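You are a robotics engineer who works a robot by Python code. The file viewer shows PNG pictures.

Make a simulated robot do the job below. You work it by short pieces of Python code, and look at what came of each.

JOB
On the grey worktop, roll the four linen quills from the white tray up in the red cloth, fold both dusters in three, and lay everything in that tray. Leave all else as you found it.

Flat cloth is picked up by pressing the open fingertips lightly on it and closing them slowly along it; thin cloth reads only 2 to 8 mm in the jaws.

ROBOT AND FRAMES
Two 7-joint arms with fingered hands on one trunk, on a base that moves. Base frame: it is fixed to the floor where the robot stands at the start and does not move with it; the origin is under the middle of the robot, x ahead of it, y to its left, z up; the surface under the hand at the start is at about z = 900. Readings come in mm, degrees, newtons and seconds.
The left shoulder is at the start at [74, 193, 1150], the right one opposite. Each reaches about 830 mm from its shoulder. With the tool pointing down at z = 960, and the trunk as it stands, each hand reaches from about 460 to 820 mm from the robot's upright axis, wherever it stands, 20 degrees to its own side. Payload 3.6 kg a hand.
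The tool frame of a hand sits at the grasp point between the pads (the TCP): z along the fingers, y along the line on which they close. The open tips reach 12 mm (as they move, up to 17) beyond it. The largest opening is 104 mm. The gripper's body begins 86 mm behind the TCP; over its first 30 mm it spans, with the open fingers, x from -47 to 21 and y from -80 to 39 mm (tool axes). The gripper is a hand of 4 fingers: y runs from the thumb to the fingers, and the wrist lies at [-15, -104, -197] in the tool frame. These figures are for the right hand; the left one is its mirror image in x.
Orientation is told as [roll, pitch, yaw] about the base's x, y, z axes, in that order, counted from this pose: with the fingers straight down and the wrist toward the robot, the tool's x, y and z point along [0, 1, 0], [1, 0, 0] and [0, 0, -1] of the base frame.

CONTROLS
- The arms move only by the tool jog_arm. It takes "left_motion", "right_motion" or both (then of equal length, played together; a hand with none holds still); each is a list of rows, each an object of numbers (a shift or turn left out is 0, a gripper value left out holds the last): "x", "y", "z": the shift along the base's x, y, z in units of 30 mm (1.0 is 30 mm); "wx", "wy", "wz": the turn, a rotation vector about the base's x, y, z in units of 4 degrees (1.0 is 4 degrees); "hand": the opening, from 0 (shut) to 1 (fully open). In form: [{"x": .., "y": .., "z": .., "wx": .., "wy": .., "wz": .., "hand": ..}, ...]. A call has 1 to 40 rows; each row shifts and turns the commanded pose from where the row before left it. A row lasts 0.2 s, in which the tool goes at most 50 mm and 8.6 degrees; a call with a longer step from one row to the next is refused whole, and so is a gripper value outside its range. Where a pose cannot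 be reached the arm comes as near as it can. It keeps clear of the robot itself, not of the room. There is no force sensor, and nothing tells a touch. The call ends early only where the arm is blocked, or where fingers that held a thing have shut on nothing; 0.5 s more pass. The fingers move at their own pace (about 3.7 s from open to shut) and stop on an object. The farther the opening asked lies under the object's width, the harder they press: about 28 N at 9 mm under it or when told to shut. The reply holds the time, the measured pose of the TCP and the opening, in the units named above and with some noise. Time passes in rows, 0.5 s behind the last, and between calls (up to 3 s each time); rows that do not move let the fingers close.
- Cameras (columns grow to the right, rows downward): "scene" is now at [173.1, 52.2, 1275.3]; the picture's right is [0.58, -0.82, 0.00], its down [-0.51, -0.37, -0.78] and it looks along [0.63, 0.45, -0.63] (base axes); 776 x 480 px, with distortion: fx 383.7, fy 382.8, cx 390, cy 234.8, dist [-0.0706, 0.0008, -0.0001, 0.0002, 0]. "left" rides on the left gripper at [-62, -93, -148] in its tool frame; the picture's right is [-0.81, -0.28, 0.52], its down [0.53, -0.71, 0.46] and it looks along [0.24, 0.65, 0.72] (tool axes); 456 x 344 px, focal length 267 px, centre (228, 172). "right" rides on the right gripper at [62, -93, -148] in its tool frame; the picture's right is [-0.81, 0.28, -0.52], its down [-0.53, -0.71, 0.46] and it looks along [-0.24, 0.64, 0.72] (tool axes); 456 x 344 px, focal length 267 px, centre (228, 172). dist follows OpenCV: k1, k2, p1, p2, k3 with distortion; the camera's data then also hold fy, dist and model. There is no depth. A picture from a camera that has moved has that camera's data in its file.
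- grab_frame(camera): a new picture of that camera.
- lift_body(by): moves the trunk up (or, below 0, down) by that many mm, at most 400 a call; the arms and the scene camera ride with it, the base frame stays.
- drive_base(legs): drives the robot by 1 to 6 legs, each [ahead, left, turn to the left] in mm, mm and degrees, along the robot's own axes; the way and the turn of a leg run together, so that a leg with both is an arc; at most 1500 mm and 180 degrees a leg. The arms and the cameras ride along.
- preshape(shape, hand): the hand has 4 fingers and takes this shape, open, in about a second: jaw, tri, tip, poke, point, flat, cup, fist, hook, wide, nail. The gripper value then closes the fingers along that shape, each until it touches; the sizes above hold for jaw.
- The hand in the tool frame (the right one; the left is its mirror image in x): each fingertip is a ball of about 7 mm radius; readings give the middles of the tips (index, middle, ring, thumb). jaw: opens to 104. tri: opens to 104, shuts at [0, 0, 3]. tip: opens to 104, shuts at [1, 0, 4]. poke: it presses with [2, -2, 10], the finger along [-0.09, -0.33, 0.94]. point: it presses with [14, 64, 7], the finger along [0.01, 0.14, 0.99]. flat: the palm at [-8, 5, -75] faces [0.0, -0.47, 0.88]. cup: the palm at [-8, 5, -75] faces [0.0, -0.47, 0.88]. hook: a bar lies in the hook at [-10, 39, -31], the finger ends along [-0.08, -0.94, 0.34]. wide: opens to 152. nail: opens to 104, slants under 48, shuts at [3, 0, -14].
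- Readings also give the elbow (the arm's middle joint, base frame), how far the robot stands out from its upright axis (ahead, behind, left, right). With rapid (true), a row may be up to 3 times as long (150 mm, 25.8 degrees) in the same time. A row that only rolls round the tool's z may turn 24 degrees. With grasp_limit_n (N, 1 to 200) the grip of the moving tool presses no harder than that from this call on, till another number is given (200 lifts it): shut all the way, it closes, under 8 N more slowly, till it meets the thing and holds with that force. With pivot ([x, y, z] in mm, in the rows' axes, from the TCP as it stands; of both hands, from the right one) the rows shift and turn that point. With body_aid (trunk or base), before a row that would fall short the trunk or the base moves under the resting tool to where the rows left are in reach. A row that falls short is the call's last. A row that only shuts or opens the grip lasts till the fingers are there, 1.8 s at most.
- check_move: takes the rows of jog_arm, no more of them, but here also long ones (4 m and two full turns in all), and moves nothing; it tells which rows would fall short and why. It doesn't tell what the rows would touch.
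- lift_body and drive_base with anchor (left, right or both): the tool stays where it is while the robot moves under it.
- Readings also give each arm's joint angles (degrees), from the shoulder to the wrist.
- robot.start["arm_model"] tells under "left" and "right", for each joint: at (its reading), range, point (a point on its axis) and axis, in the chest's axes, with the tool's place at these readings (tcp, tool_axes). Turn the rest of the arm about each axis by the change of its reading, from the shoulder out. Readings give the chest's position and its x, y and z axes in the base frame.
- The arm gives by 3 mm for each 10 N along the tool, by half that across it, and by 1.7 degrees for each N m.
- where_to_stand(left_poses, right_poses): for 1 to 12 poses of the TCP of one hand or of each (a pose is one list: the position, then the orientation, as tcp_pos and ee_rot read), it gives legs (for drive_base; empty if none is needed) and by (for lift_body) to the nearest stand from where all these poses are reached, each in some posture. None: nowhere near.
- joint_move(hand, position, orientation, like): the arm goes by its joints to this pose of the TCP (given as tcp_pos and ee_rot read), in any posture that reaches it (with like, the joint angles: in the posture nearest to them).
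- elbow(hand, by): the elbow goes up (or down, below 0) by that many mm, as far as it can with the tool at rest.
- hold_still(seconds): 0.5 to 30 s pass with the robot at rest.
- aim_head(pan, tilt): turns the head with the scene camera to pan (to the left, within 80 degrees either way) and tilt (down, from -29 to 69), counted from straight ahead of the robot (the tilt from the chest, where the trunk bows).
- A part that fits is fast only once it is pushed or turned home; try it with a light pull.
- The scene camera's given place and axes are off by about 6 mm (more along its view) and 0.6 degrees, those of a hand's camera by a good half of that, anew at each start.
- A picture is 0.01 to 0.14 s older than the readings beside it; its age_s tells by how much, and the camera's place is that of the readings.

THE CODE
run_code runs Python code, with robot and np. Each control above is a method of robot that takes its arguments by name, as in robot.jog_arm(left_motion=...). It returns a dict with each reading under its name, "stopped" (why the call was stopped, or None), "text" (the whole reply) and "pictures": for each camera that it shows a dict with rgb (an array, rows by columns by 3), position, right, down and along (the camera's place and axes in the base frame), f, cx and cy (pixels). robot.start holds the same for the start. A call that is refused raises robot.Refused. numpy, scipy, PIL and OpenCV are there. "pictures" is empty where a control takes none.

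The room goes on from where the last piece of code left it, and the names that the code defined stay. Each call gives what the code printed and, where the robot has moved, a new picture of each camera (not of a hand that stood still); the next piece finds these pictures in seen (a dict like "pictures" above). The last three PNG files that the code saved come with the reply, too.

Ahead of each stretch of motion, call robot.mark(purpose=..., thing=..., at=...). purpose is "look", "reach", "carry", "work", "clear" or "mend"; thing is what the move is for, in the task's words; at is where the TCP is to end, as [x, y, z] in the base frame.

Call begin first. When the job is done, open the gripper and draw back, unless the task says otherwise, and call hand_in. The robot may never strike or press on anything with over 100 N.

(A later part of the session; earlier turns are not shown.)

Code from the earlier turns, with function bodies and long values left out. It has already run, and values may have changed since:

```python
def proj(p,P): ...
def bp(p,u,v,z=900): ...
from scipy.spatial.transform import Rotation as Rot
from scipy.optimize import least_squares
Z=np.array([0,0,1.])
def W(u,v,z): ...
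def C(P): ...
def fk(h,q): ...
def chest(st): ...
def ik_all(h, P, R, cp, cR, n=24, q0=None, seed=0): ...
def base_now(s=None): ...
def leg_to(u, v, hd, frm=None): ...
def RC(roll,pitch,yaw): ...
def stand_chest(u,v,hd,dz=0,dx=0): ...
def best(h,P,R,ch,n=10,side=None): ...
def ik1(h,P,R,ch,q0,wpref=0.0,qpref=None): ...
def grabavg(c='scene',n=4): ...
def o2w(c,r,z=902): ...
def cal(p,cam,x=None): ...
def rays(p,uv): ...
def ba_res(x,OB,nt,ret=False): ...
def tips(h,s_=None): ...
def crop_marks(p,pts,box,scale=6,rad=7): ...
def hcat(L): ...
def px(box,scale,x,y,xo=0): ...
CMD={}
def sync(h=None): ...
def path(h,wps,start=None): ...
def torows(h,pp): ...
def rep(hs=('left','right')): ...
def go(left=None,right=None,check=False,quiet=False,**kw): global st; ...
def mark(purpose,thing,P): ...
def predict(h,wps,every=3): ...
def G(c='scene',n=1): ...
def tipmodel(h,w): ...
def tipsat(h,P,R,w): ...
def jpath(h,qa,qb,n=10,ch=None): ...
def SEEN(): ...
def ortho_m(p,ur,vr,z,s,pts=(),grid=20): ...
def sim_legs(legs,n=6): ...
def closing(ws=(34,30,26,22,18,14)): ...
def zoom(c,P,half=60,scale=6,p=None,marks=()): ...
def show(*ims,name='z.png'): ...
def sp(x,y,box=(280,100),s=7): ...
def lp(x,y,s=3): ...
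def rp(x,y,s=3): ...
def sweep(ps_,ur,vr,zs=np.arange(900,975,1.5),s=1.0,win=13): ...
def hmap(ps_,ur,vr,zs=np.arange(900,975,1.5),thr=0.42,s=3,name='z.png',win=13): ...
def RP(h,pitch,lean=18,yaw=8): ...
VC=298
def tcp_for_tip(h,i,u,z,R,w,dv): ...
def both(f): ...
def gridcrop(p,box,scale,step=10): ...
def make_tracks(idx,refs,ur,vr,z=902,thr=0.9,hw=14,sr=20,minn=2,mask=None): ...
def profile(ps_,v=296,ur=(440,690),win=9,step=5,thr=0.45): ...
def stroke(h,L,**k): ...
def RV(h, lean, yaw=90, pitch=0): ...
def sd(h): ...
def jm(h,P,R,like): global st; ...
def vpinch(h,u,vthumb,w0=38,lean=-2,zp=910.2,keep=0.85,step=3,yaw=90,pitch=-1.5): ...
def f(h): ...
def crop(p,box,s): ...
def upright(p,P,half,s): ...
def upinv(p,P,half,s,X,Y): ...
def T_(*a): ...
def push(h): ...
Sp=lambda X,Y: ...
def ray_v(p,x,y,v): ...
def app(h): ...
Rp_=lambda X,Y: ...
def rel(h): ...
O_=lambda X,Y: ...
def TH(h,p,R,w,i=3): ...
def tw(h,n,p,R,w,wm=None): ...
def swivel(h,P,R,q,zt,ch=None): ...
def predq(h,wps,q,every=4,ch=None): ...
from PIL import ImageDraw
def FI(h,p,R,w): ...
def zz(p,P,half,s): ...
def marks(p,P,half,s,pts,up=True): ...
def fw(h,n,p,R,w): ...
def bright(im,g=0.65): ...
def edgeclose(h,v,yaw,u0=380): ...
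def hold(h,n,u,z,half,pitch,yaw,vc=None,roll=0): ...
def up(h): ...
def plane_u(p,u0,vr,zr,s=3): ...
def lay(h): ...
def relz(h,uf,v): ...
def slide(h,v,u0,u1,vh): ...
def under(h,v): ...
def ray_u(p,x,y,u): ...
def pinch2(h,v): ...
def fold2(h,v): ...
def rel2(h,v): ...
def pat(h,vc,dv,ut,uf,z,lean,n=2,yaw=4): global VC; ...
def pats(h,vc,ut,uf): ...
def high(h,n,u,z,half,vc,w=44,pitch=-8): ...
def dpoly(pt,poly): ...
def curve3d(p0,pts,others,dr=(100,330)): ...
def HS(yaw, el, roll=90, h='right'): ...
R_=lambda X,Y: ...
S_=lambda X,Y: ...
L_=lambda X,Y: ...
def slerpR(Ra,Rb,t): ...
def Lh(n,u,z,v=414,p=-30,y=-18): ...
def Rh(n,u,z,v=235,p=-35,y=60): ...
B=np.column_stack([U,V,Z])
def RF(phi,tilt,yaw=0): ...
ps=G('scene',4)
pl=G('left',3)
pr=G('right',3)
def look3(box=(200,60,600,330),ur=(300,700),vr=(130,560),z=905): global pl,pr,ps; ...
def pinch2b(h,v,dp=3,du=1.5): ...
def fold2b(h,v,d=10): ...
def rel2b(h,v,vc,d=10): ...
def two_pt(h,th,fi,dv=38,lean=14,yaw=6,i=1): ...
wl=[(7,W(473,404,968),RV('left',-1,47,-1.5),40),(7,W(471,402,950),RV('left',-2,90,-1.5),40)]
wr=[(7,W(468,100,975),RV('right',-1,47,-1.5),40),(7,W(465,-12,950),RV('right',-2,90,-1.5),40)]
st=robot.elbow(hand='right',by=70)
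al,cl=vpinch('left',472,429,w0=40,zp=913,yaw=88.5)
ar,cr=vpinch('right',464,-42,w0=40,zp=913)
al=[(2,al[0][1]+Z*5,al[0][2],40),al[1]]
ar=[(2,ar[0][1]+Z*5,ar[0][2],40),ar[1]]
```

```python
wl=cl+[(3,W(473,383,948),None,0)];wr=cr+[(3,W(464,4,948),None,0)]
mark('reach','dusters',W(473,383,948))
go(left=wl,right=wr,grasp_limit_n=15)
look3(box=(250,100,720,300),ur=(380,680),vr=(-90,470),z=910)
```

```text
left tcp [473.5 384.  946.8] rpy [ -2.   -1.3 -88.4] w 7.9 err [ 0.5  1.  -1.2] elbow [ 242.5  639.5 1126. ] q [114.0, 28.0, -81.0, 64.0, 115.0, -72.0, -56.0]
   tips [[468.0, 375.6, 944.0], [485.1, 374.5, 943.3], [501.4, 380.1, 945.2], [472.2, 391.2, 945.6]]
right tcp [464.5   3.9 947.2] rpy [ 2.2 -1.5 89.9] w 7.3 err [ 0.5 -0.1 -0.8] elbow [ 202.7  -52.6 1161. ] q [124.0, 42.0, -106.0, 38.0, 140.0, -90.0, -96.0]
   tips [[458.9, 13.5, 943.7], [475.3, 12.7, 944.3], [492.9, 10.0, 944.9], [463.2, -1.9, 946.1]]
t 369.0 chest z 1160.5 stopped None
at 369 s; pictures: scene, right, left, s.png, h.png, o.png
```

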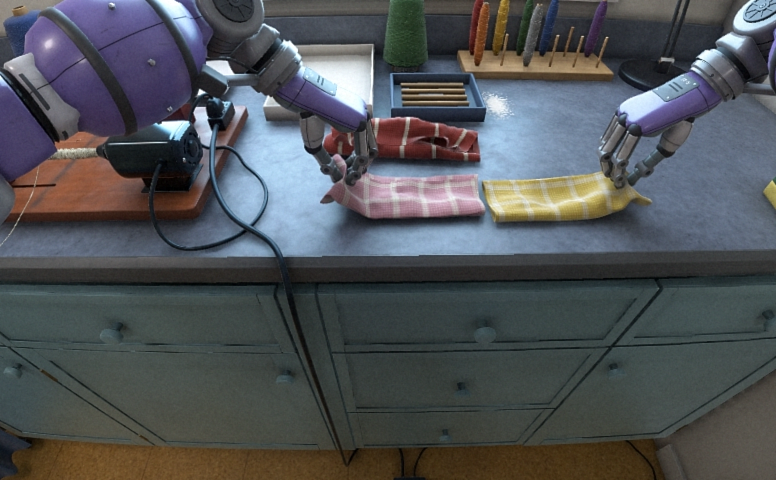

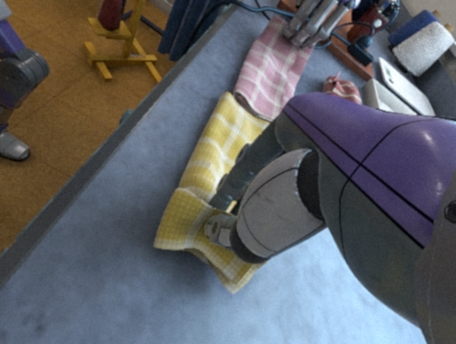

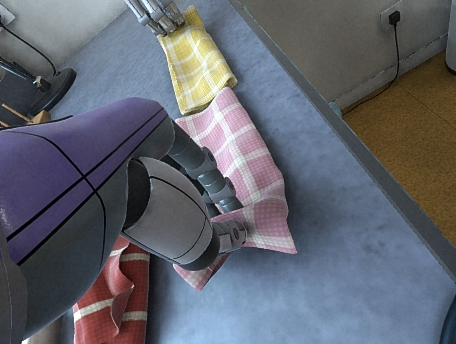

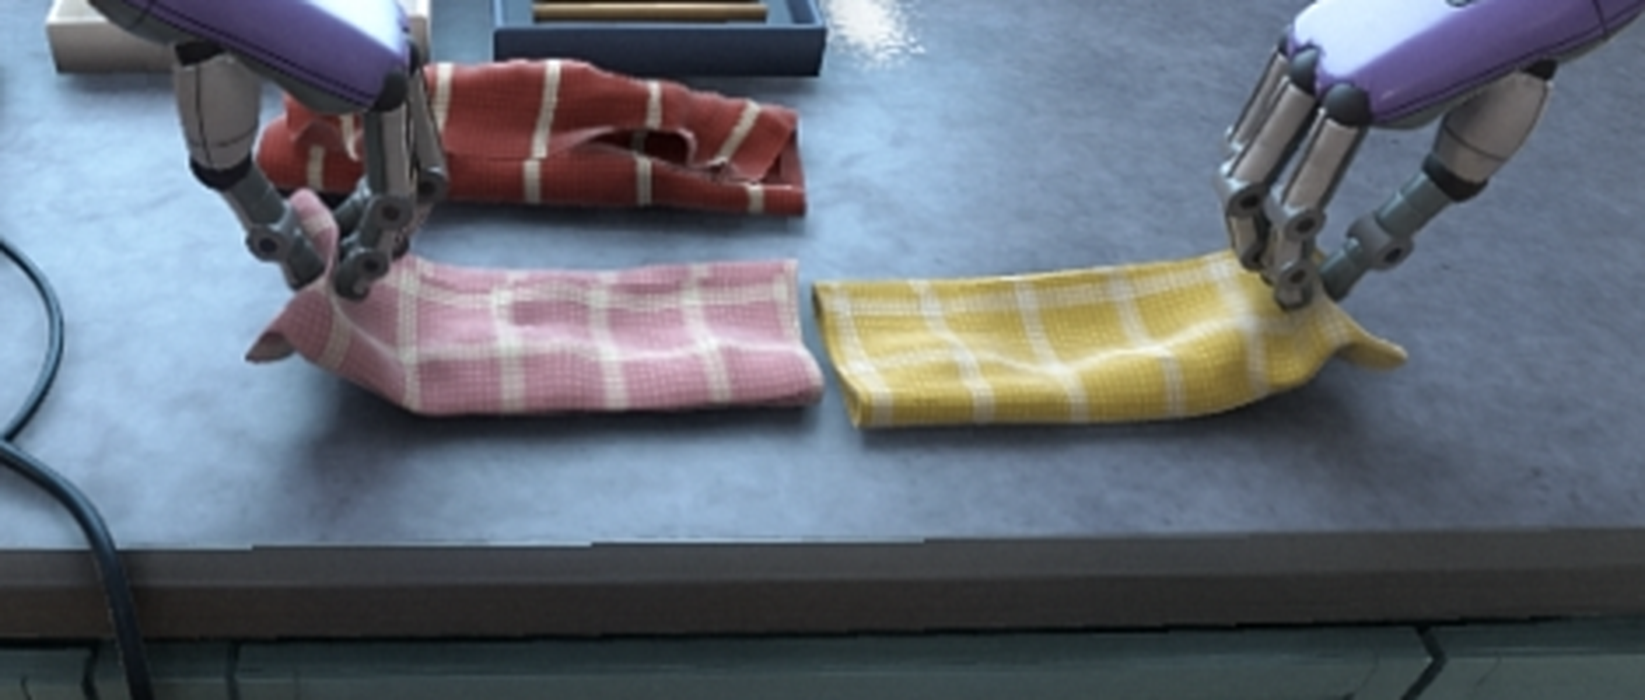

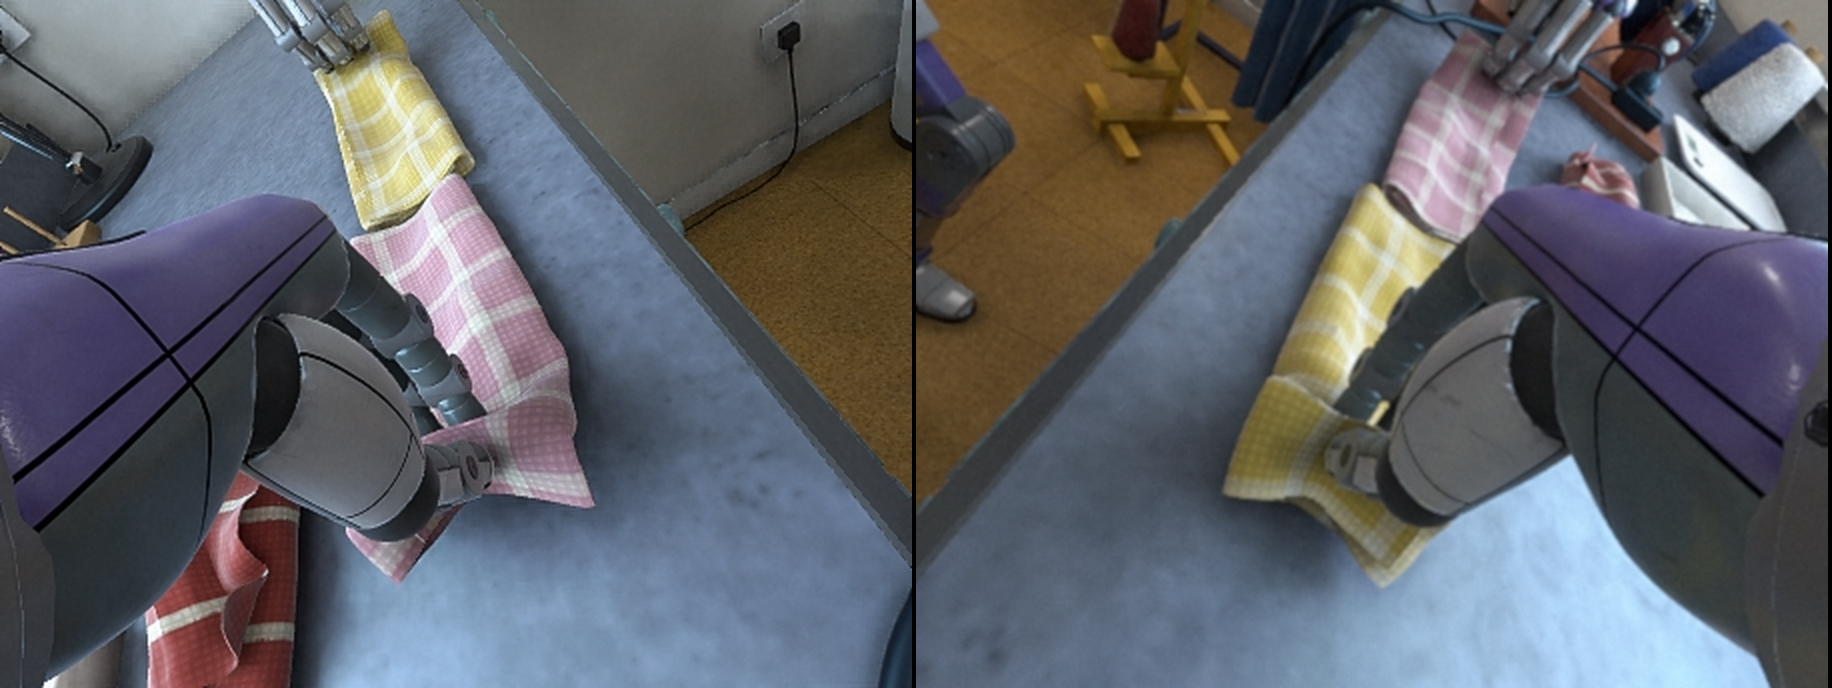

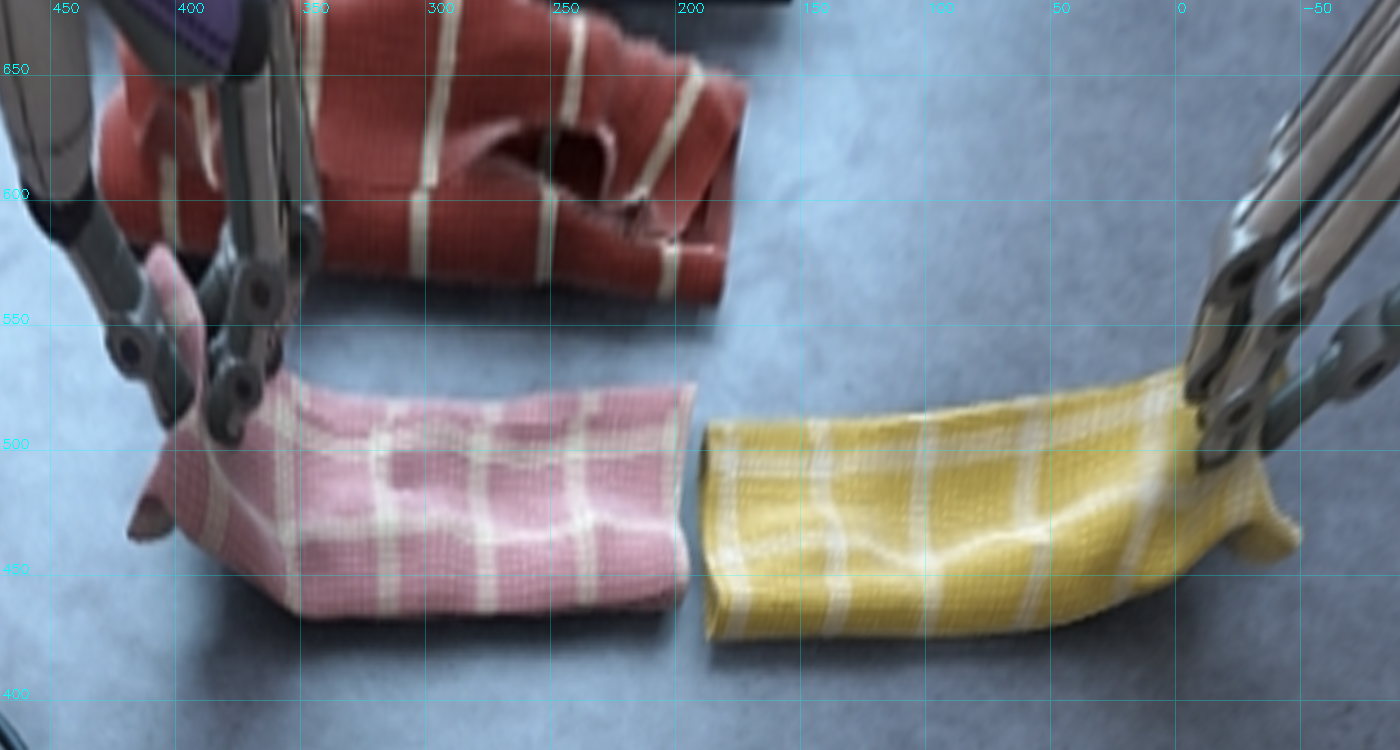

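```python
print(st['trunk travel left (down, up)'])
def segd(P,A,Bp):
    d=Bp-A;t=np.clip((P-A)@d/(d@d),0,1);return np.linalg.norm(P-A-t*d)
def pred2(h,wps,q=None,ch=None,start=None,every=3):
    q=np.array(st[h+'_joint angles'],float) if q is None else q;ch=ch or chest(st);pp=path(h,wps,start)
    for i,(P,R,_) in enumerate(pp):
        q,e,pts,mg=ik1(h,P,R,ch,q)
        cam=P+R@np.array([62 if h=='right' else -62,-93,-148.])
        if i%every==0 or e>2 or i==len(pp)-1: print(i,C(P).round().tolist(),q.round().tolist(),'e',round(e,1),'elb',C(pts[3]).round().tolist(),'wr',C(pts[5]).round().tolist(),'cam-arm',round(segd(cam,pts[3],pts[5])))
    return q
def RY(h,yaw,pitch): return RC(0,pitch,-yaw if h=='left' else yaw)
wl=[(4,W(473,355,1025),RY('left',88,-10),0),(5,W(473,338,1125),RY('left',84,-25),0),(5,W(480,375,1170),RY('left',45,-28),0),(6,W(490,410,1185),RY('left',0,-30),0)]
wr=[(4,W(463,58,1025),RY('right',90,-14),0),(5,W(455,105,1125),RY('right',84,-30),0),(5,W(450,105,1170),RY('right',45,-30),0),(6,W(450,100,1185),RY('right',5,-30),0)]
pred2('left',wl);pred2('right',wr)
go(left=wl,right=wr,check=True)
```

```text
[-384.0, 152.0]
0 [473.0, 375.0, 967.0] [115.0, 28.0, -79.0, 65.0, 116.0, -72.0, -55.0] e 0.0 elb [242.0, 640.0, 1132.0] wr [490.0, 492.0, 1157.0] cam-arm 68
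3 [473.0, 355.0, 1025.0] [117.0, 29.0, -76.0, 67.0, 119.0, -71.0, -53.0] e 0.0 elb [242.0, 643.0, 1147.0] wr [483.0, 493.0, 1201.0] cam-arm 69
6 [473.0, 342.0, 1090.0] [119.0, 30.0, -71.0, 68.0, 124.0, -69.0, -50.0] e 0.0 elb [239.0, 650.0, 1159.0] wr [475.0, 505.0, 1243.0] cam-arm 72
9 [474.0, 341.0, 1137.0] [121.0, 35.0, -69.0, 77.0, 122.0, -59.0, -38.0] e 0.0 elb [225.0, 676.0, 1167.0] wr [445.0, 518.0, 1270.0] cam-arm 84
12 [478.0, 367.0, 1165.0] [129.0, 45.0, -78.0, 95.0, 99.0, -44.0, -1.0] e 0.0 elb [190.0, 720.0, 1197.0] wr [379.0, 522.0, 1292.0] cam-arm 92
15 [483.0, 388.0, 1177.0] [134.0, 47.0, -81.0, 107.0, 66.0, -52.0, 42.0] e 0.0 elb [181.0, 726.0, 1214.0] wr [329.0, 493.0, 1300.0] cam-arm 92
18 [488.0, 405.0, 1184.0] [137.0, 41.0, -83.0, 111.0, 49.0, -73.0, 68.0] e 0.0 elb [195.0, 703.0, 1232.0] wr [303.0, 444.0, 1304.0] cam-arm 92
19 [490.0, 410.0, 1185.0] [138.0, 38.0, -84.0, 110.0, 46.0, -81.0, 74.0] e 0.0 elb [202.0, 689.0, 1238.0] wr [301.0, 425.0, 1304.0] cam-arm 92
0 [464.0, 19.0, 967.0] [122.0, 43.0, -96.0, 42.0, 136.0, -92.0, -92.0] e 0.0 elb [197.0, -60.0, 1159.0] wr [484.0, -101.0, 1155.0] cam-arm 48
3 [463.0, 58.0, 1025.0] [121.0, 45.0, -83.0, 47.0, 137.0, -93.0, -84.0] e 0.0 elb [191.0, -68.0, 1161.0] wr [478.0, -91.0, 1191.0] cam-arm 40
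6 [458.0, 94.0, 1090.0] [118.0, 47.0, -68.0, 55.0, 136.0, -91.0, -72.0] e 0.0 elb [182.0, -78.0, 1155.0] wr [462.0, -81.0, 1229.0] cam-arm 40
9 [454.0, 105.0, 1137.0] [113.0, 54.0, -57.0, 68.0, 134.0, -79.0, -58.0] e 0.0 elb [157.0, -102.0, 1144.0] wr [423.0, -82.0, 1256.0] cam-arm 58
12 [450.0, 105.0, 1165.0] [116.0, 66.0, -60.0, 92.0, 120.0, -56.0, -30.0] e 0.0 elb [103.0, -140.0, 1155.0] wr [348.0, -55.0, 1283.0] cam-arm 87
15 [450.0, 104.0, 1177.0] [121.0, 70.0, -64.0, 108.0, 90.0, -49.0, 10.0] e 0.0 elb [80.0, -151.0, 1167.0] wr [297.0, -8.0, 1296.0] cam-arm 92
18 [450.0, 101.0, 1184.0] [125.0, 68.0, -66.0, 118.0, 62.0, -63.0, 43.0] e 0.0 elb [93.0, -144.0, 1176.0] wr [268.0, 48.0, 1303.0] cam-arm 92
19 [450.0, 100.0, 1185.0] [126.0, 65.0, -66.0, 120.0, 56.0, -70.0, 52.0] e 0.0 elb [103.0, -138.0, 1179.0] wr [263.0, 69.0, 1304.0] cam-arm 92
CHECK: every row is in reach
at 369 s; pictures: scene
```

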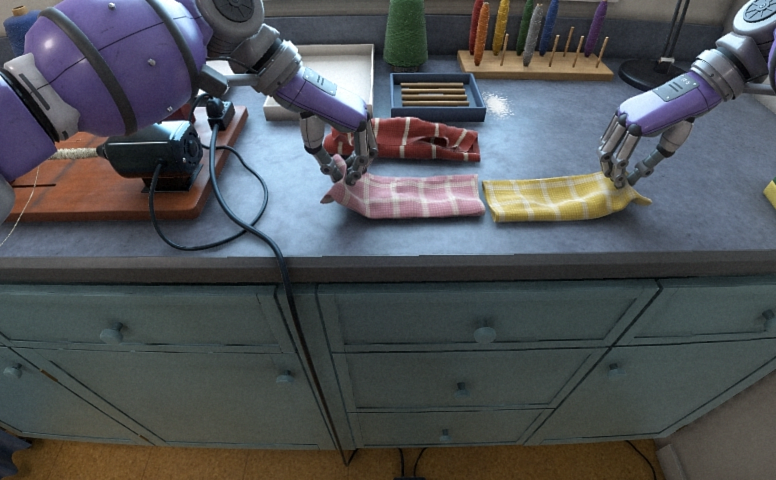

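```python
wl=[(4,W(473,355,1025),RY('left',86,-10),0),(5,W(473,338,1125),RY('left',78,-20),0),(5,W(480,375,1160),RY('left',40,-22),0),(6,W(490,410,1170),RY('left',0,-24),0)]
wr=[(4,W(460,58,1025),RY('right',80,-16),0),(5,W(450,105,1125),RY('right',70,-26),0),(5,W(450,105,1160),RY('right',38,-26),0),(6,W(450,100,1170),RY('right',5,-24),0)]
pred2('right',wr)
mark('carry','dusters',W(490,410,1170))
go(left=wl,right=wr)
look3(box=(150,0,720,300),ur=(380,680),vr=(-90,470),z=910)
```

```text
0 [463.0, 19.0, 967.0] [122.0, 46.0, -95.0, 45.0, 135.0, -89.0, -89.0] e 0.0 elb [190.0, -69.0, 1158.0] wr [477.0, -103.0, 1154.0] cam-arm 48
3 [460.0, 58.0, 1025.0] [117.0, 53.0, -77.0, 60.0, 134.0, -82.0, -73.0] e 0.0 elb [161.0, -99.0, 1147.0] wr [448.0, -97.0, 1186.0] cam-arm 51
6 [453.0, 94.0, 1092.0] [118.0, 57.0, -71.0, 72.0, 134.0, -75.0, -59.0] e 0.0 elb [144.0, -113.0, 1156.0] wr [420.0, -74.0, 1236.0] cam-arm 63
9 [450.0, 105.0, 1135.0] [120.0, 62.0, -69.0, 83.0, 130.0, -64.0, -45.0] e 0.0 elb [121.0, -129.0, 1163.0] wr [383.0, -63.0, 1266.0] cam-arm 78
12 [450.0, 105.0, 1156.0] [126.0, 68.0, -73.0, 98.0, 111.0, -51.0, -16.0] e 0.0 elb [90.0, -146.0, 1176.0] wr [332.0, -32.0, 1288.0] cam-arm 91
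15 [450.0, 104.0, 1165.0] [131.0, 69.0, -76.0, 109.0, 85.0, -52.0, 18.0] e 0.0 elb [83.0, -148.0, 1185.0] wr [298.0, 10.0, 1298.0] cam-arm 92
18 [450.0, 101.0, 1170.0] [134.0, 66.0, -78.0, 115.0, 67.0, -64.0, 44.0] e 0.0 elb [95.0, -140.0, 1196.0] wr [279.0, 54.0, 1306.0] cam-arm 92
19 [450.0, 100.0, 1170.0] [135.0, 65.0, -78.0, 116.0, 62.0, -69.0, 51.0] e 0.0 elb [103.0, -136.0, 1200.0] wr [276.0, 70.0, 1308.0] cam-arm 92
left tcp [ 491.7  411.4 1168.8] rpy [ -0.3 -24.1   0.3] w 6.9 err [ 1.7  1.4 -1.2] elbow [ 195.5  686.3 1261. ] q [144.0, 38.0, -92.0, 107.0, 54.0, -77.0, 75.0]
   tips [[501.1, 404.4, 1169.7], [502.0, 423.0, 1169.7], [496.5, 439.5, 1171.1], [486.4, 413.0, 1164.8]]
right tcp [ 450.6  100.5 1168.5] rpy [ -0.2 -24.3   4.9] w 5.3 err [ 0.6  0.5 -1.5] elbow [  86.6 -136.  1234. ] q [152.0, 65.0, -99.0, 117.0, 64.0, -62.0, 56.0]
   tips [[460.4, 108.3, 1169.1], [462.6, 91.5, 1168.5], [457.2, 73.7, 1169.9], [446.7, 99.4, 1166.0]]
t 374.3 chest z 1161.3 stopped None
at 375 s; pictures: scene, right, left, s.png, h.png, o.png
```

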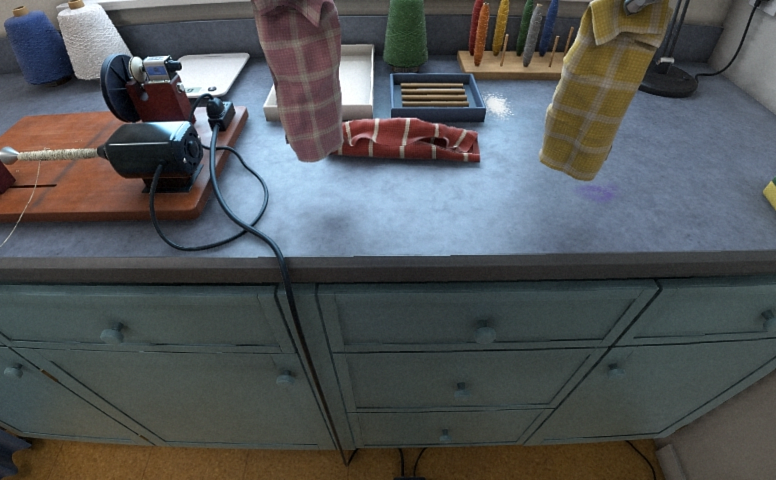

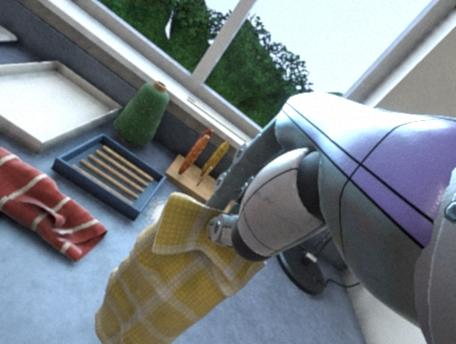

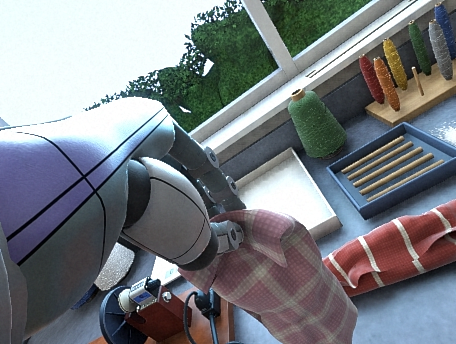

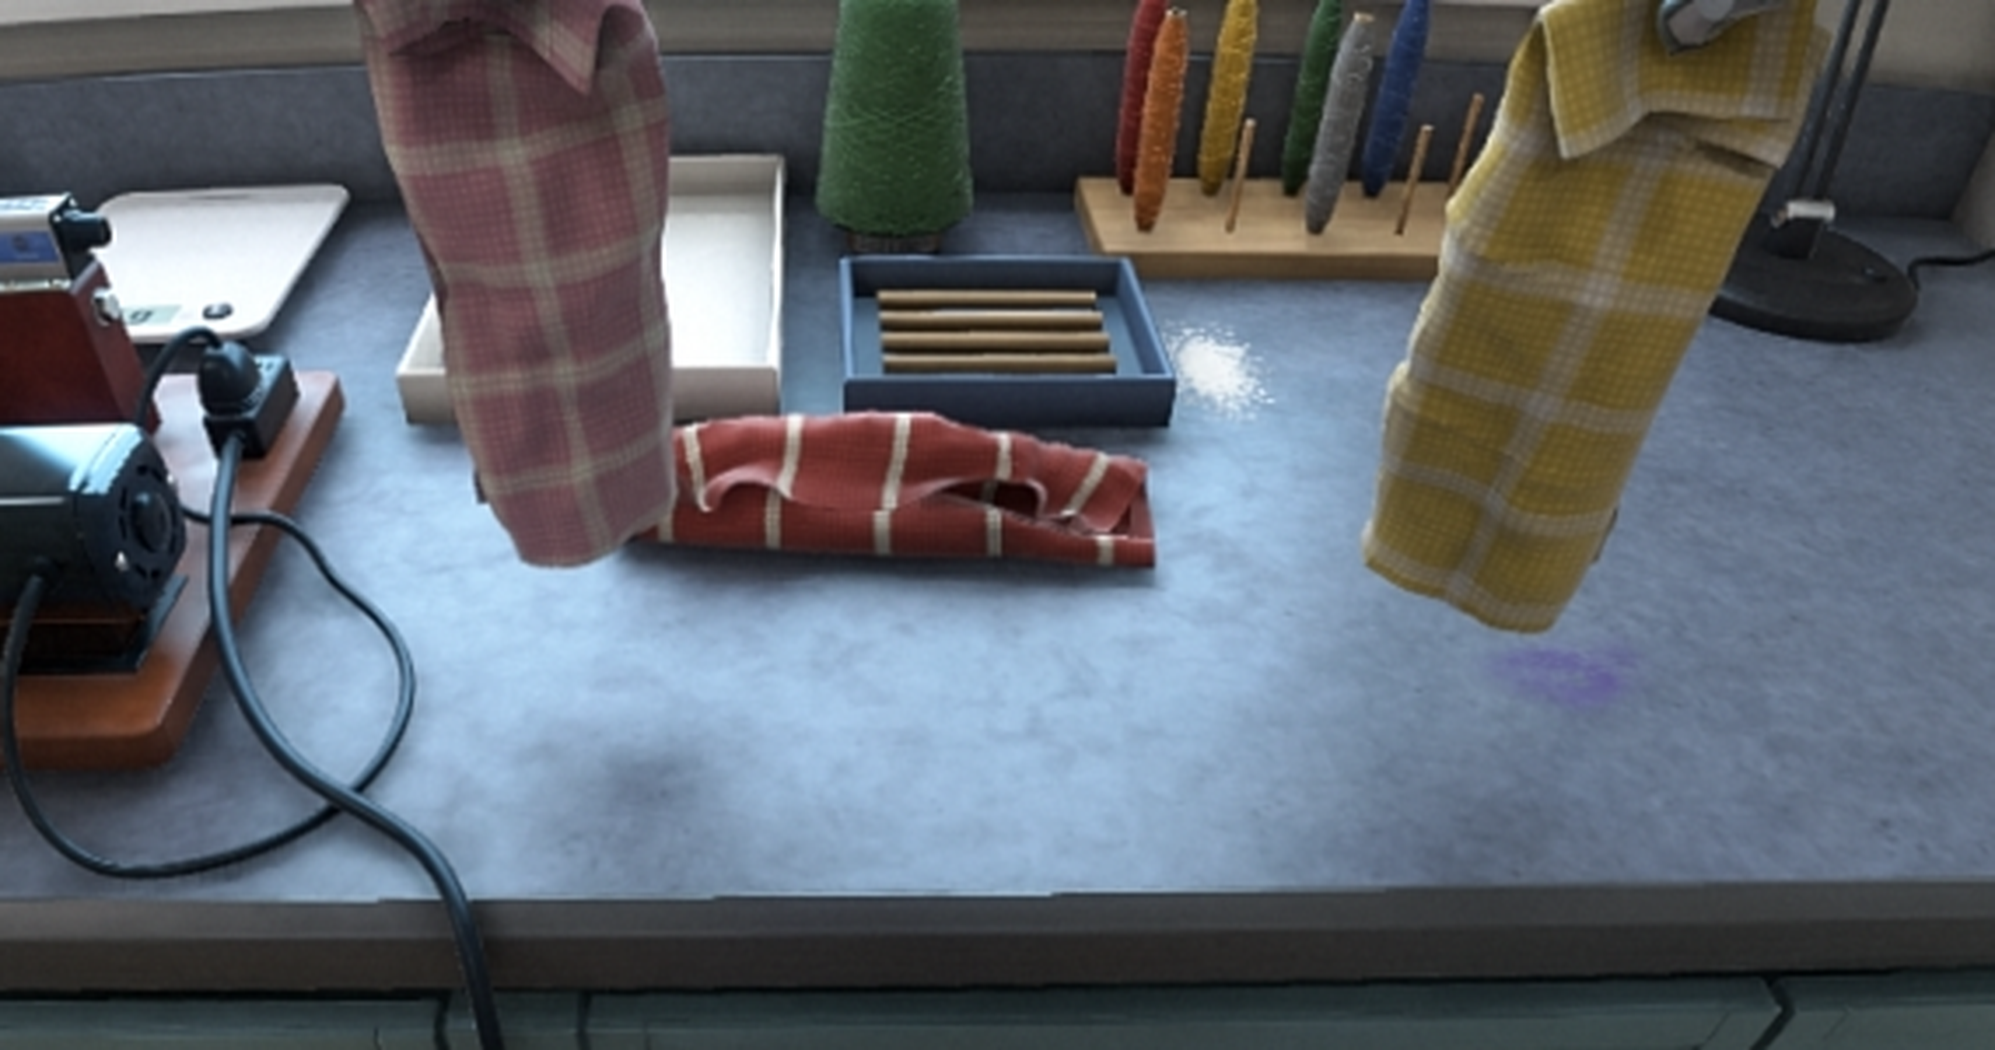

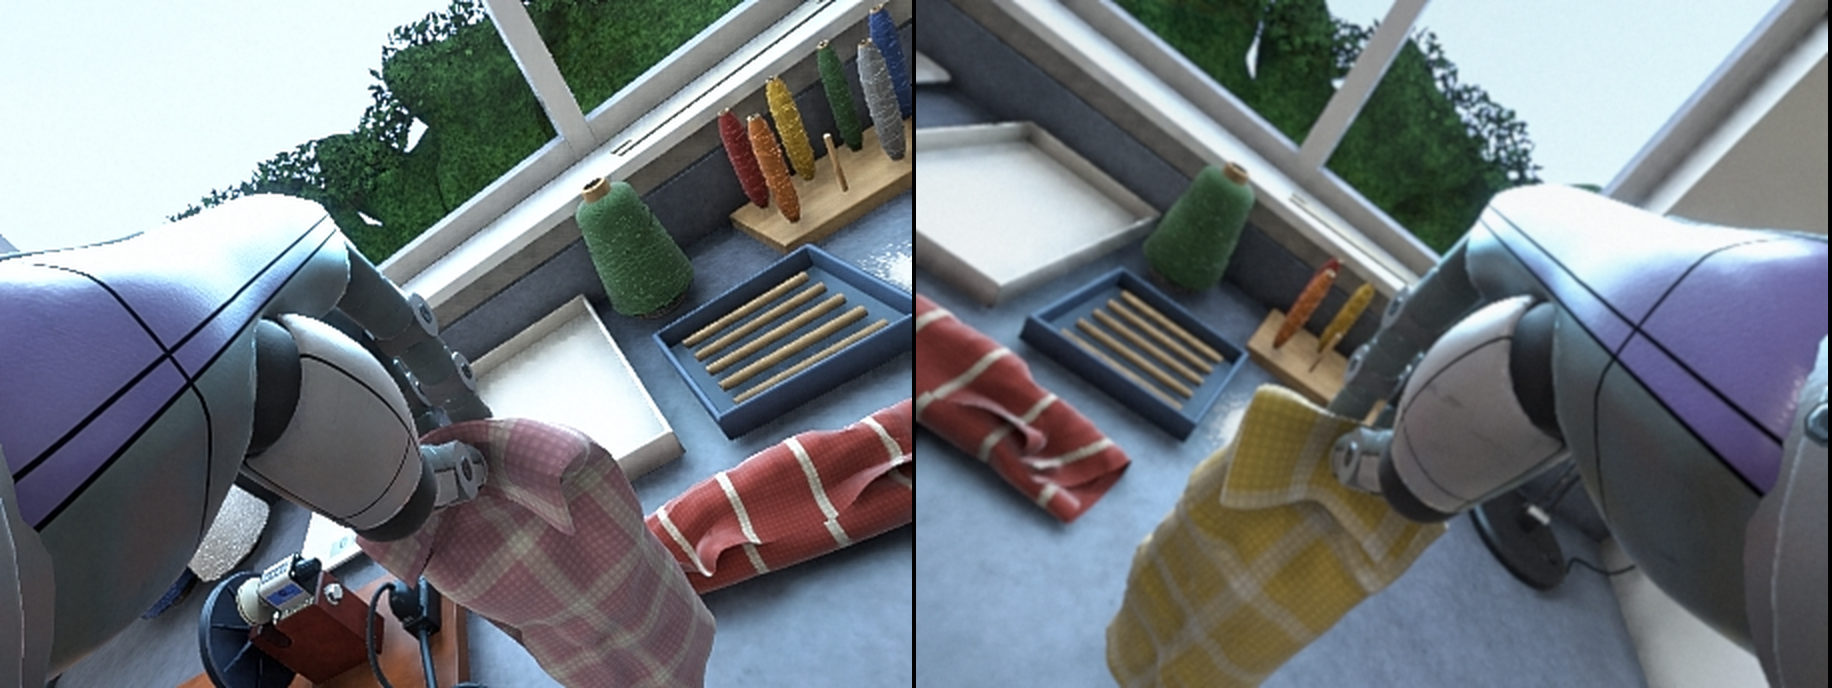

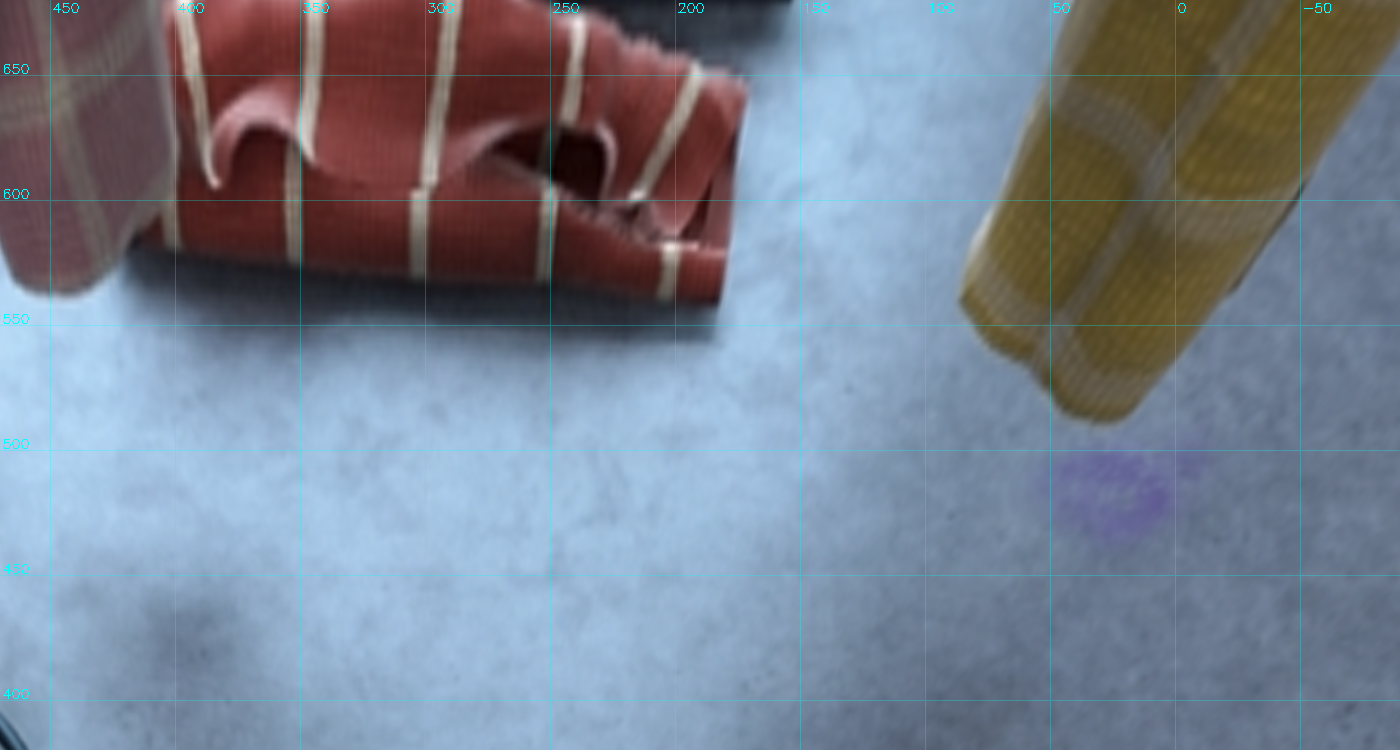

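```python
print(T_((ps,295.7,45.7),(pl,262.5,281)),T_((ps,302.9,77.7),(pl,301.5,316.5)))
print(T_((ps,610.6,82.9),(pr,169.5,290)),T_((ps,591.4,117.1),(pr,137,325)))
legs=[leg_to(-48,492,-10),leg_to(110,570,-20,frm=(-48,492,-10))];print(legs);sim_legs(legs)
ch=stand_chest(110,570,-20)
def ride(P,R,frm,to):
    a=np.radians(to[2]-frm[2]);Rz=Rot.from_euler('z',a).as_matrix()
    return W(to[0],to[1],0)+Rz@(P-W(frm[0],frm[1],0)),Rz@R
s0={h:ride(*CMD[h],base_now(),(110,570,-20)) for h in CMD};print({h:C(s0[h][0]) for h in s0})
wl=[(6,W(900,410,1150),RY('left',0,-32),0),(3,W(948,405,1100),RY('left',0,-34),0),(5,W(872,405,1010),RY('left',0,-22),0),(5,W(785,405,918),RY('left',0,-2),0)]
q=pred2('left',wl,ch=ch,start=s0['left'])
```

```text
(array([ 488.7,  422.2, 1111.8]), array([[-0.5, -0.2],
       [ 0.7, -0.2]])) (array([ 469.9,  412.8, 1084.1]), array([[ 2.3,  0.4],
       [-3.1,  1.2]]))
(array([ 447.3,   93.5, 1090.7]), array([[-1. , -0.6],
       [ 0.5,  1.6]])) (array([ 438.5,  100.3, 1053.2]), array([[ 2.6,  1.3],
       [-1.4, -4. ]]))
[[57.46427820114195, 169.82156537144905, -9.9], [132.59662780892117, 116.38328557400018, -10.0]]
-110 356 -2 pedal 271 | -99 384 -3 pedal 264 | -88 412 -5 pedal 260 | -75 439 -7 pedal 258 | -62 466 -8 pedal 259 | -48 492 -10 pedal 262 | -23 507 -12 pedal 253 | 3 521 -13 pedal 246 | 29 534 -15 pedal 241 | 56 547 -17 pedal 239 | 83 559 -18 pedal 240 | 110 570 -20 pedal 243 | 
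{'left': array([ 711.5,  439.3, 1170. ]), 'right': array([ 568.4,  161.5, 1170. ])}
0 [752.0, 433.0, 1169.0] [140.0, 34.0, -89.0, 98.0, 50.0, -77.0, 72.0] e 0.0 elb [538.0, 778.0, 1247.0] wr [584.0, 498.0, 1303.0] cam-arm 92
3 [852.0, 417.0, 1160.0] [136.0, 22.0, -93.0, 72.0, 43.0, -70.0, 71.0] e 0.0 elb [546.0, 712.0, 1235.0] wr [667.0, 452.0, 1281.0] cam-arm 92
6 [922.0, 408.0, 1138.0] [131.0, 9.0, -95.0, 44.0, 38.0, -60.0, 70.0] e 0.0 elb [540.0, 641.0, 1212.0] wr [727.0, 423.0, 1248.0] cam-arm 92
9 [943.0, 405.0, 1082.0] [124.0, 4.0, -90.0, 33.0, 33.0, -53.0, 68.0] e 0.0 elb [537.0, 614.0, 1175.0] wr [750.0, 420.0, 1196.0] cam-arm 92
12 [890.0, 405.0, 1028.0] [121.0, 13.0, -91.0, 55.0, 34.0, -66.0, 75.0] e 0.0 elb [551.0, 660.0, 1160.0] wr [714.0, 420.0, 1165.0] cam-arm 92
15 [839.0, 405.0, 973.0] [118.0, 16.0, -90.0, 64.0, 40.0, -73.0, 76.0] e 0.0 elb [554.0, 676.0, 1143.0] wr [690.0, 420.0, 1140.0] cam-arm 92
18 [785.0, 405.0, 918.0] [114.0, 17.0, -88.0, 69.0, 47.0, -77.0, 76.0] e 0.0 elb [554.0, 683.0, 1123.0] wr [674.0, 420.0, 1112.0] cam-arm 92
at 375 s; pictures: none, as the robot has not moved
```

```python
for nm,xy in (('pink tip',(310,161)),('yellow tip',(578,178))):
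    print(nm,[C(bp(ps,*xy,z)).round().tolist() for z in (970,985,1000)])
mark('carry','dusters',W(711,439,1170))
st=robot.drive_base(legs=[[float(a) for a in l] for l in legs]);sync();rep();print(base_now())
```

```text
pink tip [[479.0, 426.0, 970.0], [458.0, 420.0, 985.0], [436.0, 415.0, 1000.0]]
yellow tip [[440.0, 89.0, 970.0], [421.0, 102.0, 985.0], [402.0, 114.0, 1000.0]]
left tcp [ 711.9  445.2 1168.7] rpy [ -0.3 -24.1 -19.2] w 6.9 err [0. 0. 0.] elbow [ 524.9  802.6 1261. ] q [144.0, 38.0, -92.0, 107.0, 54.0, -77.0, 75.0]
   tips [[718.4, 435.4, 1169.6], [725.5, 452.7, 1169.6], [725.7, 470.1, 1171.0], [707.7, 448.2, 1163.8]]
right tcp [ 569.7  166.4 1168.5] rpy [  0.  -24.  -14.7] w 5.6 err [0. 0. 0.] elbow [ 148.1   64.9 1235. ] q [152.0, 65.0, -99.0, 116.0, 65.0, -62.0, 56.0]
   tips [[581.5, 170.5, 1169.1], [578.0, 153.9, 1168.4], [566.9, 139.0, 1169.7], [565.6, 166.7, 1166.0]]
t 378.7 chest z 1161.3 stopped None
(109.3, 569.9, -19.7)
at 379 s; pictures: scene, right, left
```

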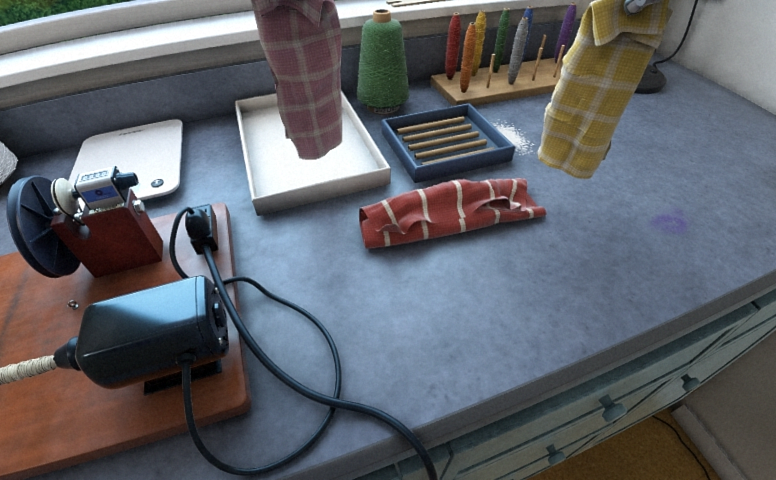

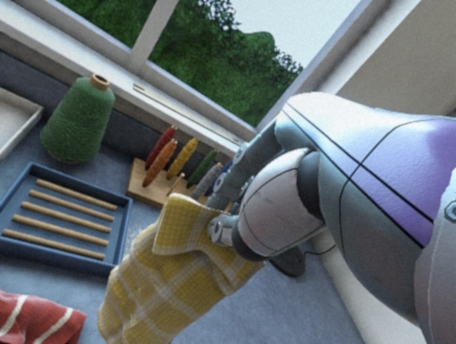

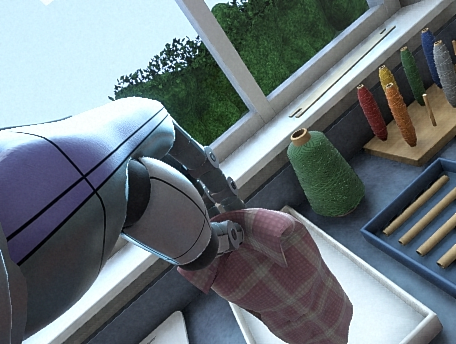

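```python
ps=G('scene',4);pl=G('left',3);pr=G('right',3)
def overlay(p,lines,s=2,box=None):
    box=box or (0,0,p['rgb'].shape[1],p['rgb'].shape[0])
    im=crop(p,box,s);d_=ImageDraw.Draw(im)
    for A,Bq,col in lines:
        pts=[proj(p,W(*(np.array(A)*(1-t)+np.array(Bq)*t))) for t in np.linspace(0,1,12)]
        d_.line([((x+.5-box[0])*s,(y+.5-box[1])*s) for x,y in pts],fill=col,width=1)
    return np.array(im)
tr=[((705,356,931),(997,356,931),(255,0,0)),((705,551,931),(997,551,931),(255,0,0)),((705,356,931),(705,551,931),(255,0,0)),((997,356,931),(997,551,931),(255,0,0))]
sl=[((1000,200,1050),(1000,700,1050),(0,255,0)),((1000,200,1020),(1000,700,1020),(0,255,255)),((1010,200,901),(1010,700,901),(255,255,0))]
show(overlay(ps,tr+sl,4,(100,0,480,260)),name='a.png')
show(overlay(pl,tr+sl,2),overlay(pr,tr+sl,2),name='b.png')
print(C(ps['position']),C(pl['position']),C(pr['position']))
```

```text
[ 284.9  506.9 1259.9] [ 559.6  435.2 1266.5] [ 446.4  259.5 1263.5]
at 382 s; pictures: a.png, b.png
```

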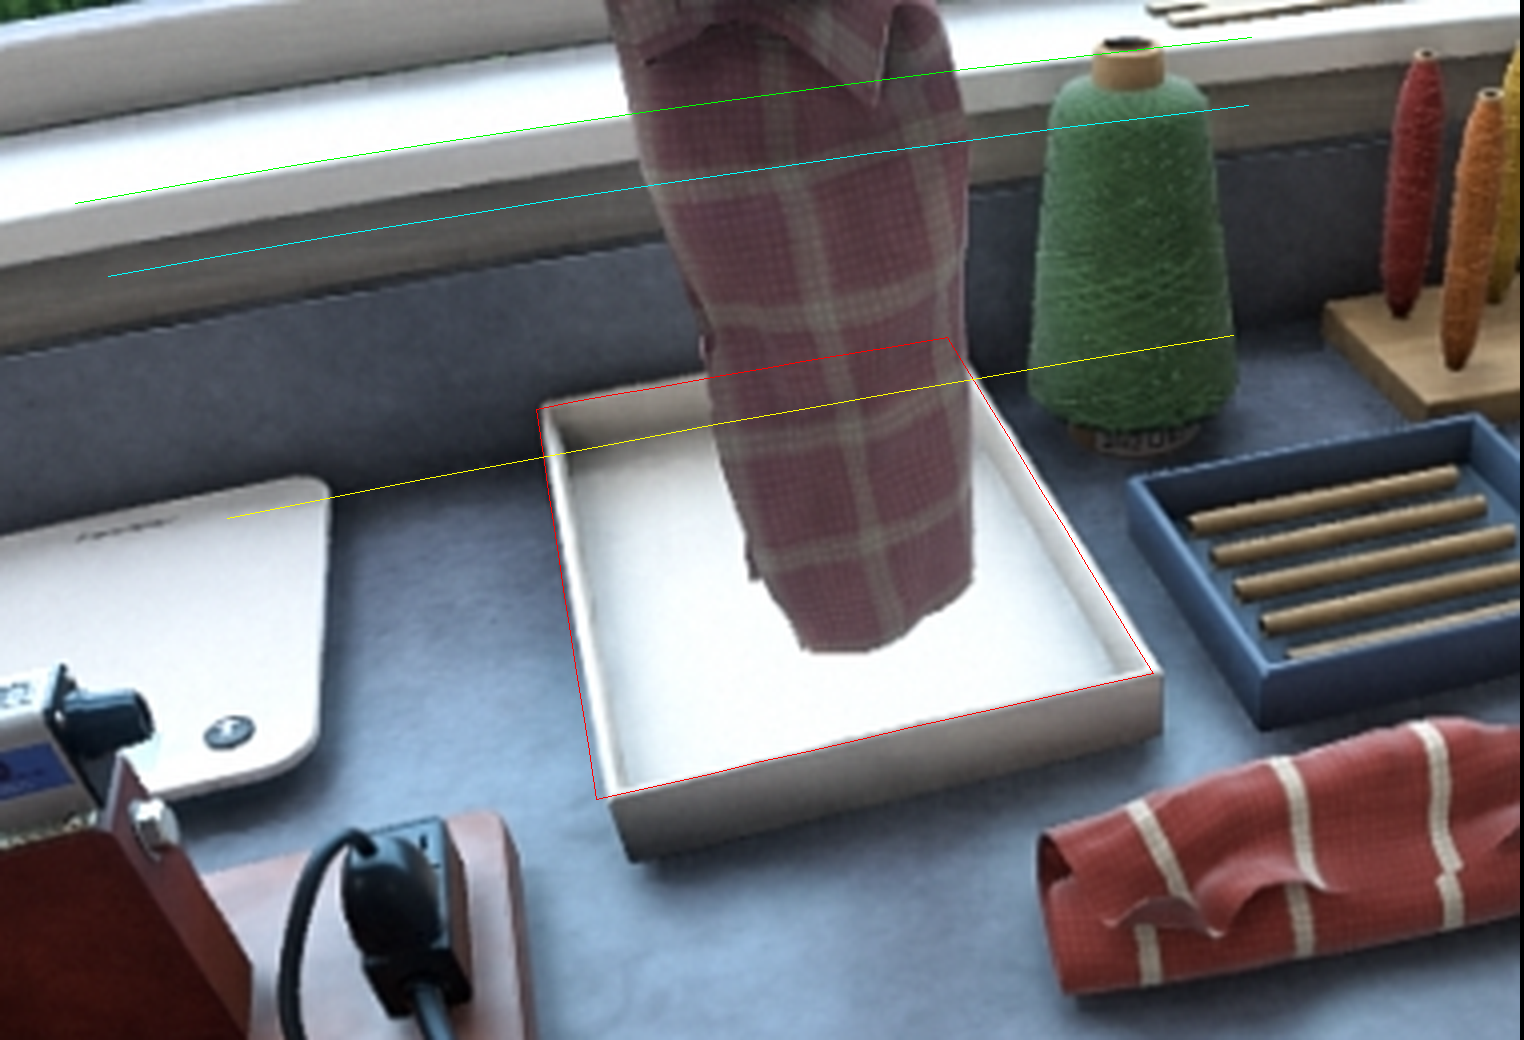

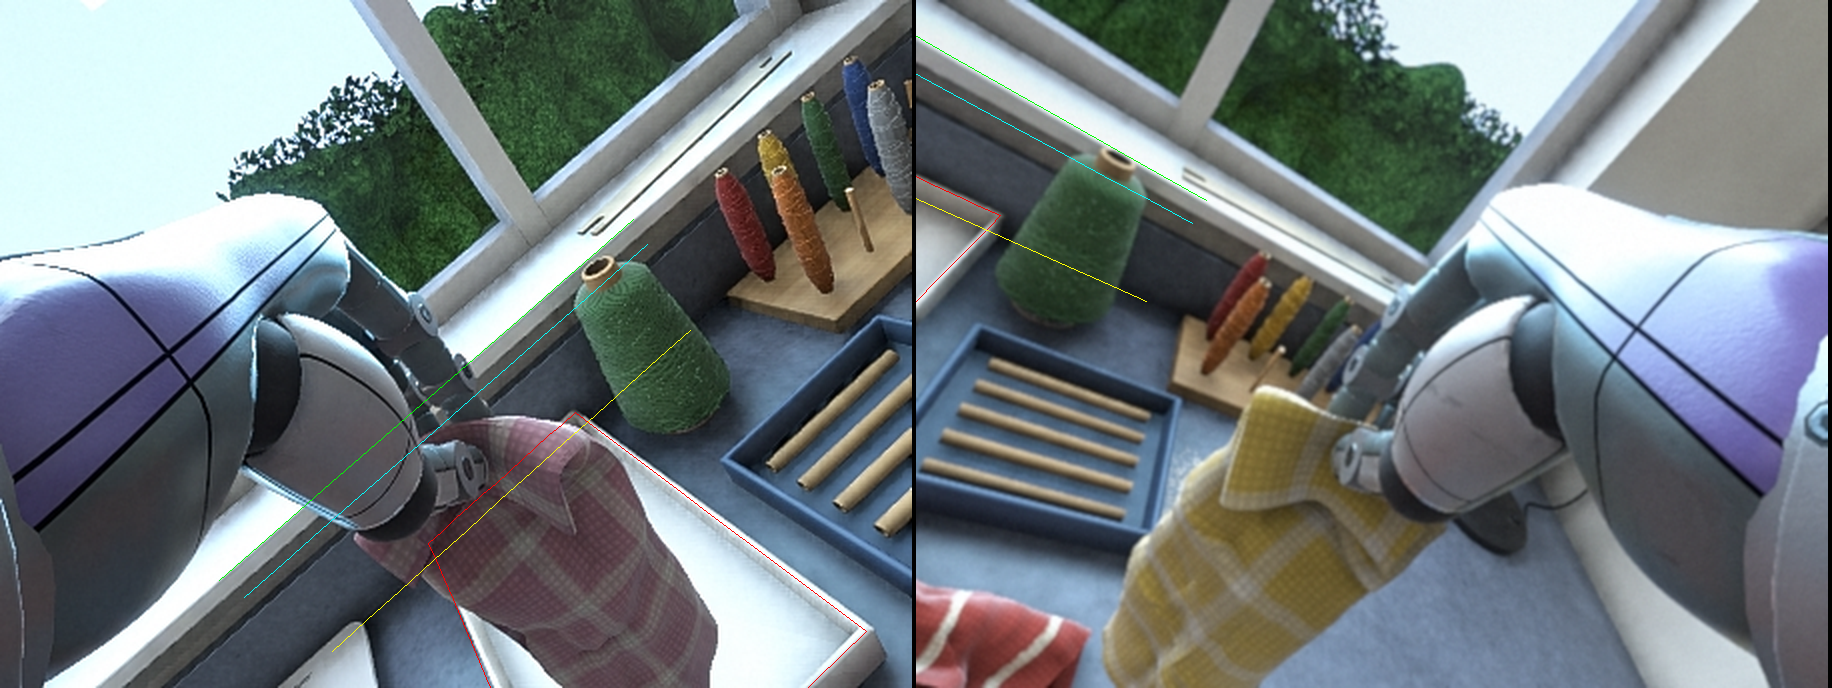

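```python
wl=[(4,W(850,418,1160),RP('left',-33,3,8),0),(5,W(962,404,1122),RP('left',-42,6,0),0)]
pred2('left',wl)
mark('carry','pink duster',W(962,404,1122))
go(left=wl)
ps=G('scene',4);pl=G('left',3);pr=G('right',3)
tr=[((705,352,931),(997,352,931),(255,0,0)),((705,547,931),(997,547,931),(255,0,0)),((705,352,931),(705,547,931),(255,0,0)),((997,352,931),(997,547,931),(255,0,0))]
gl=[((u,360,904),(u,446,904),(0,160,255)) for u in (925,950,975)]+[((730,v,904),(975,v,904),(0,160,255)) for v in (360,403,446)]
show(overlay(ps,tr+gl,5,(200,0,440,230)),name='a.png')
show(overlay(pl,tr+gl,2),overlay(pr,tr+gl,2),name='b.png')
```

```text
0 [751.0, 437.0, 1168.0] [140.0, 34.0, -90.0, 99.0, 49.0, -76.0, 72.0] e 0.0 elb [534.0, 783.0, 1248.0] wr [582.0, 502.0, 1299.0] cam-arm 92
3 [850.0, 418.0, 1160.0] [136.0, 23.0, -94.0, 75.0, 39.0, -68.0, 73.0] e 0.0 elb [544.0, 720.0, 1234.0] wr [659.0, 458.0, 1270.0] cam-arm 92
6 [924.0, 407.0, 1141.0] [130.0, 15.0, -96.0, 53.0, 31.0, -54.0, 76.0] e 0.0 elb [545.0, 672.0, 1206.0] wr [723.0, 445.0, 1231.0] cam-arm 92
8 [962.0, 404.0, 1122.0] [126.0, 7.0, -97.0, 35.0, 26.0, -44.0, 80.0] e 0.0 elb [538.0, 631.0, 1183.0] wr [754.0, 440.0, 1197.0] cam-arm 92
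left tcp [ 961.8  404.4 1122.2] rpy [ -6.1 -42.    0.2] w 6.6 err [-0.2  0.4  0.2] elbow [ 537.5  632.1 1185. ] q [126.0, 7.0, -98.0, 35.0, 27.0, -44.0, 81.0]
   tips [[970.5, 398.2, 1125.6], [972.1, 415.5, 1125.4], [967.5, 432.3, 1123.8], [958.5, 406.4, 1117.0]]
t 384.0 chest z 1160.7 stopped None
at 385 s; pictures: scene, left, a.png, b.png
```

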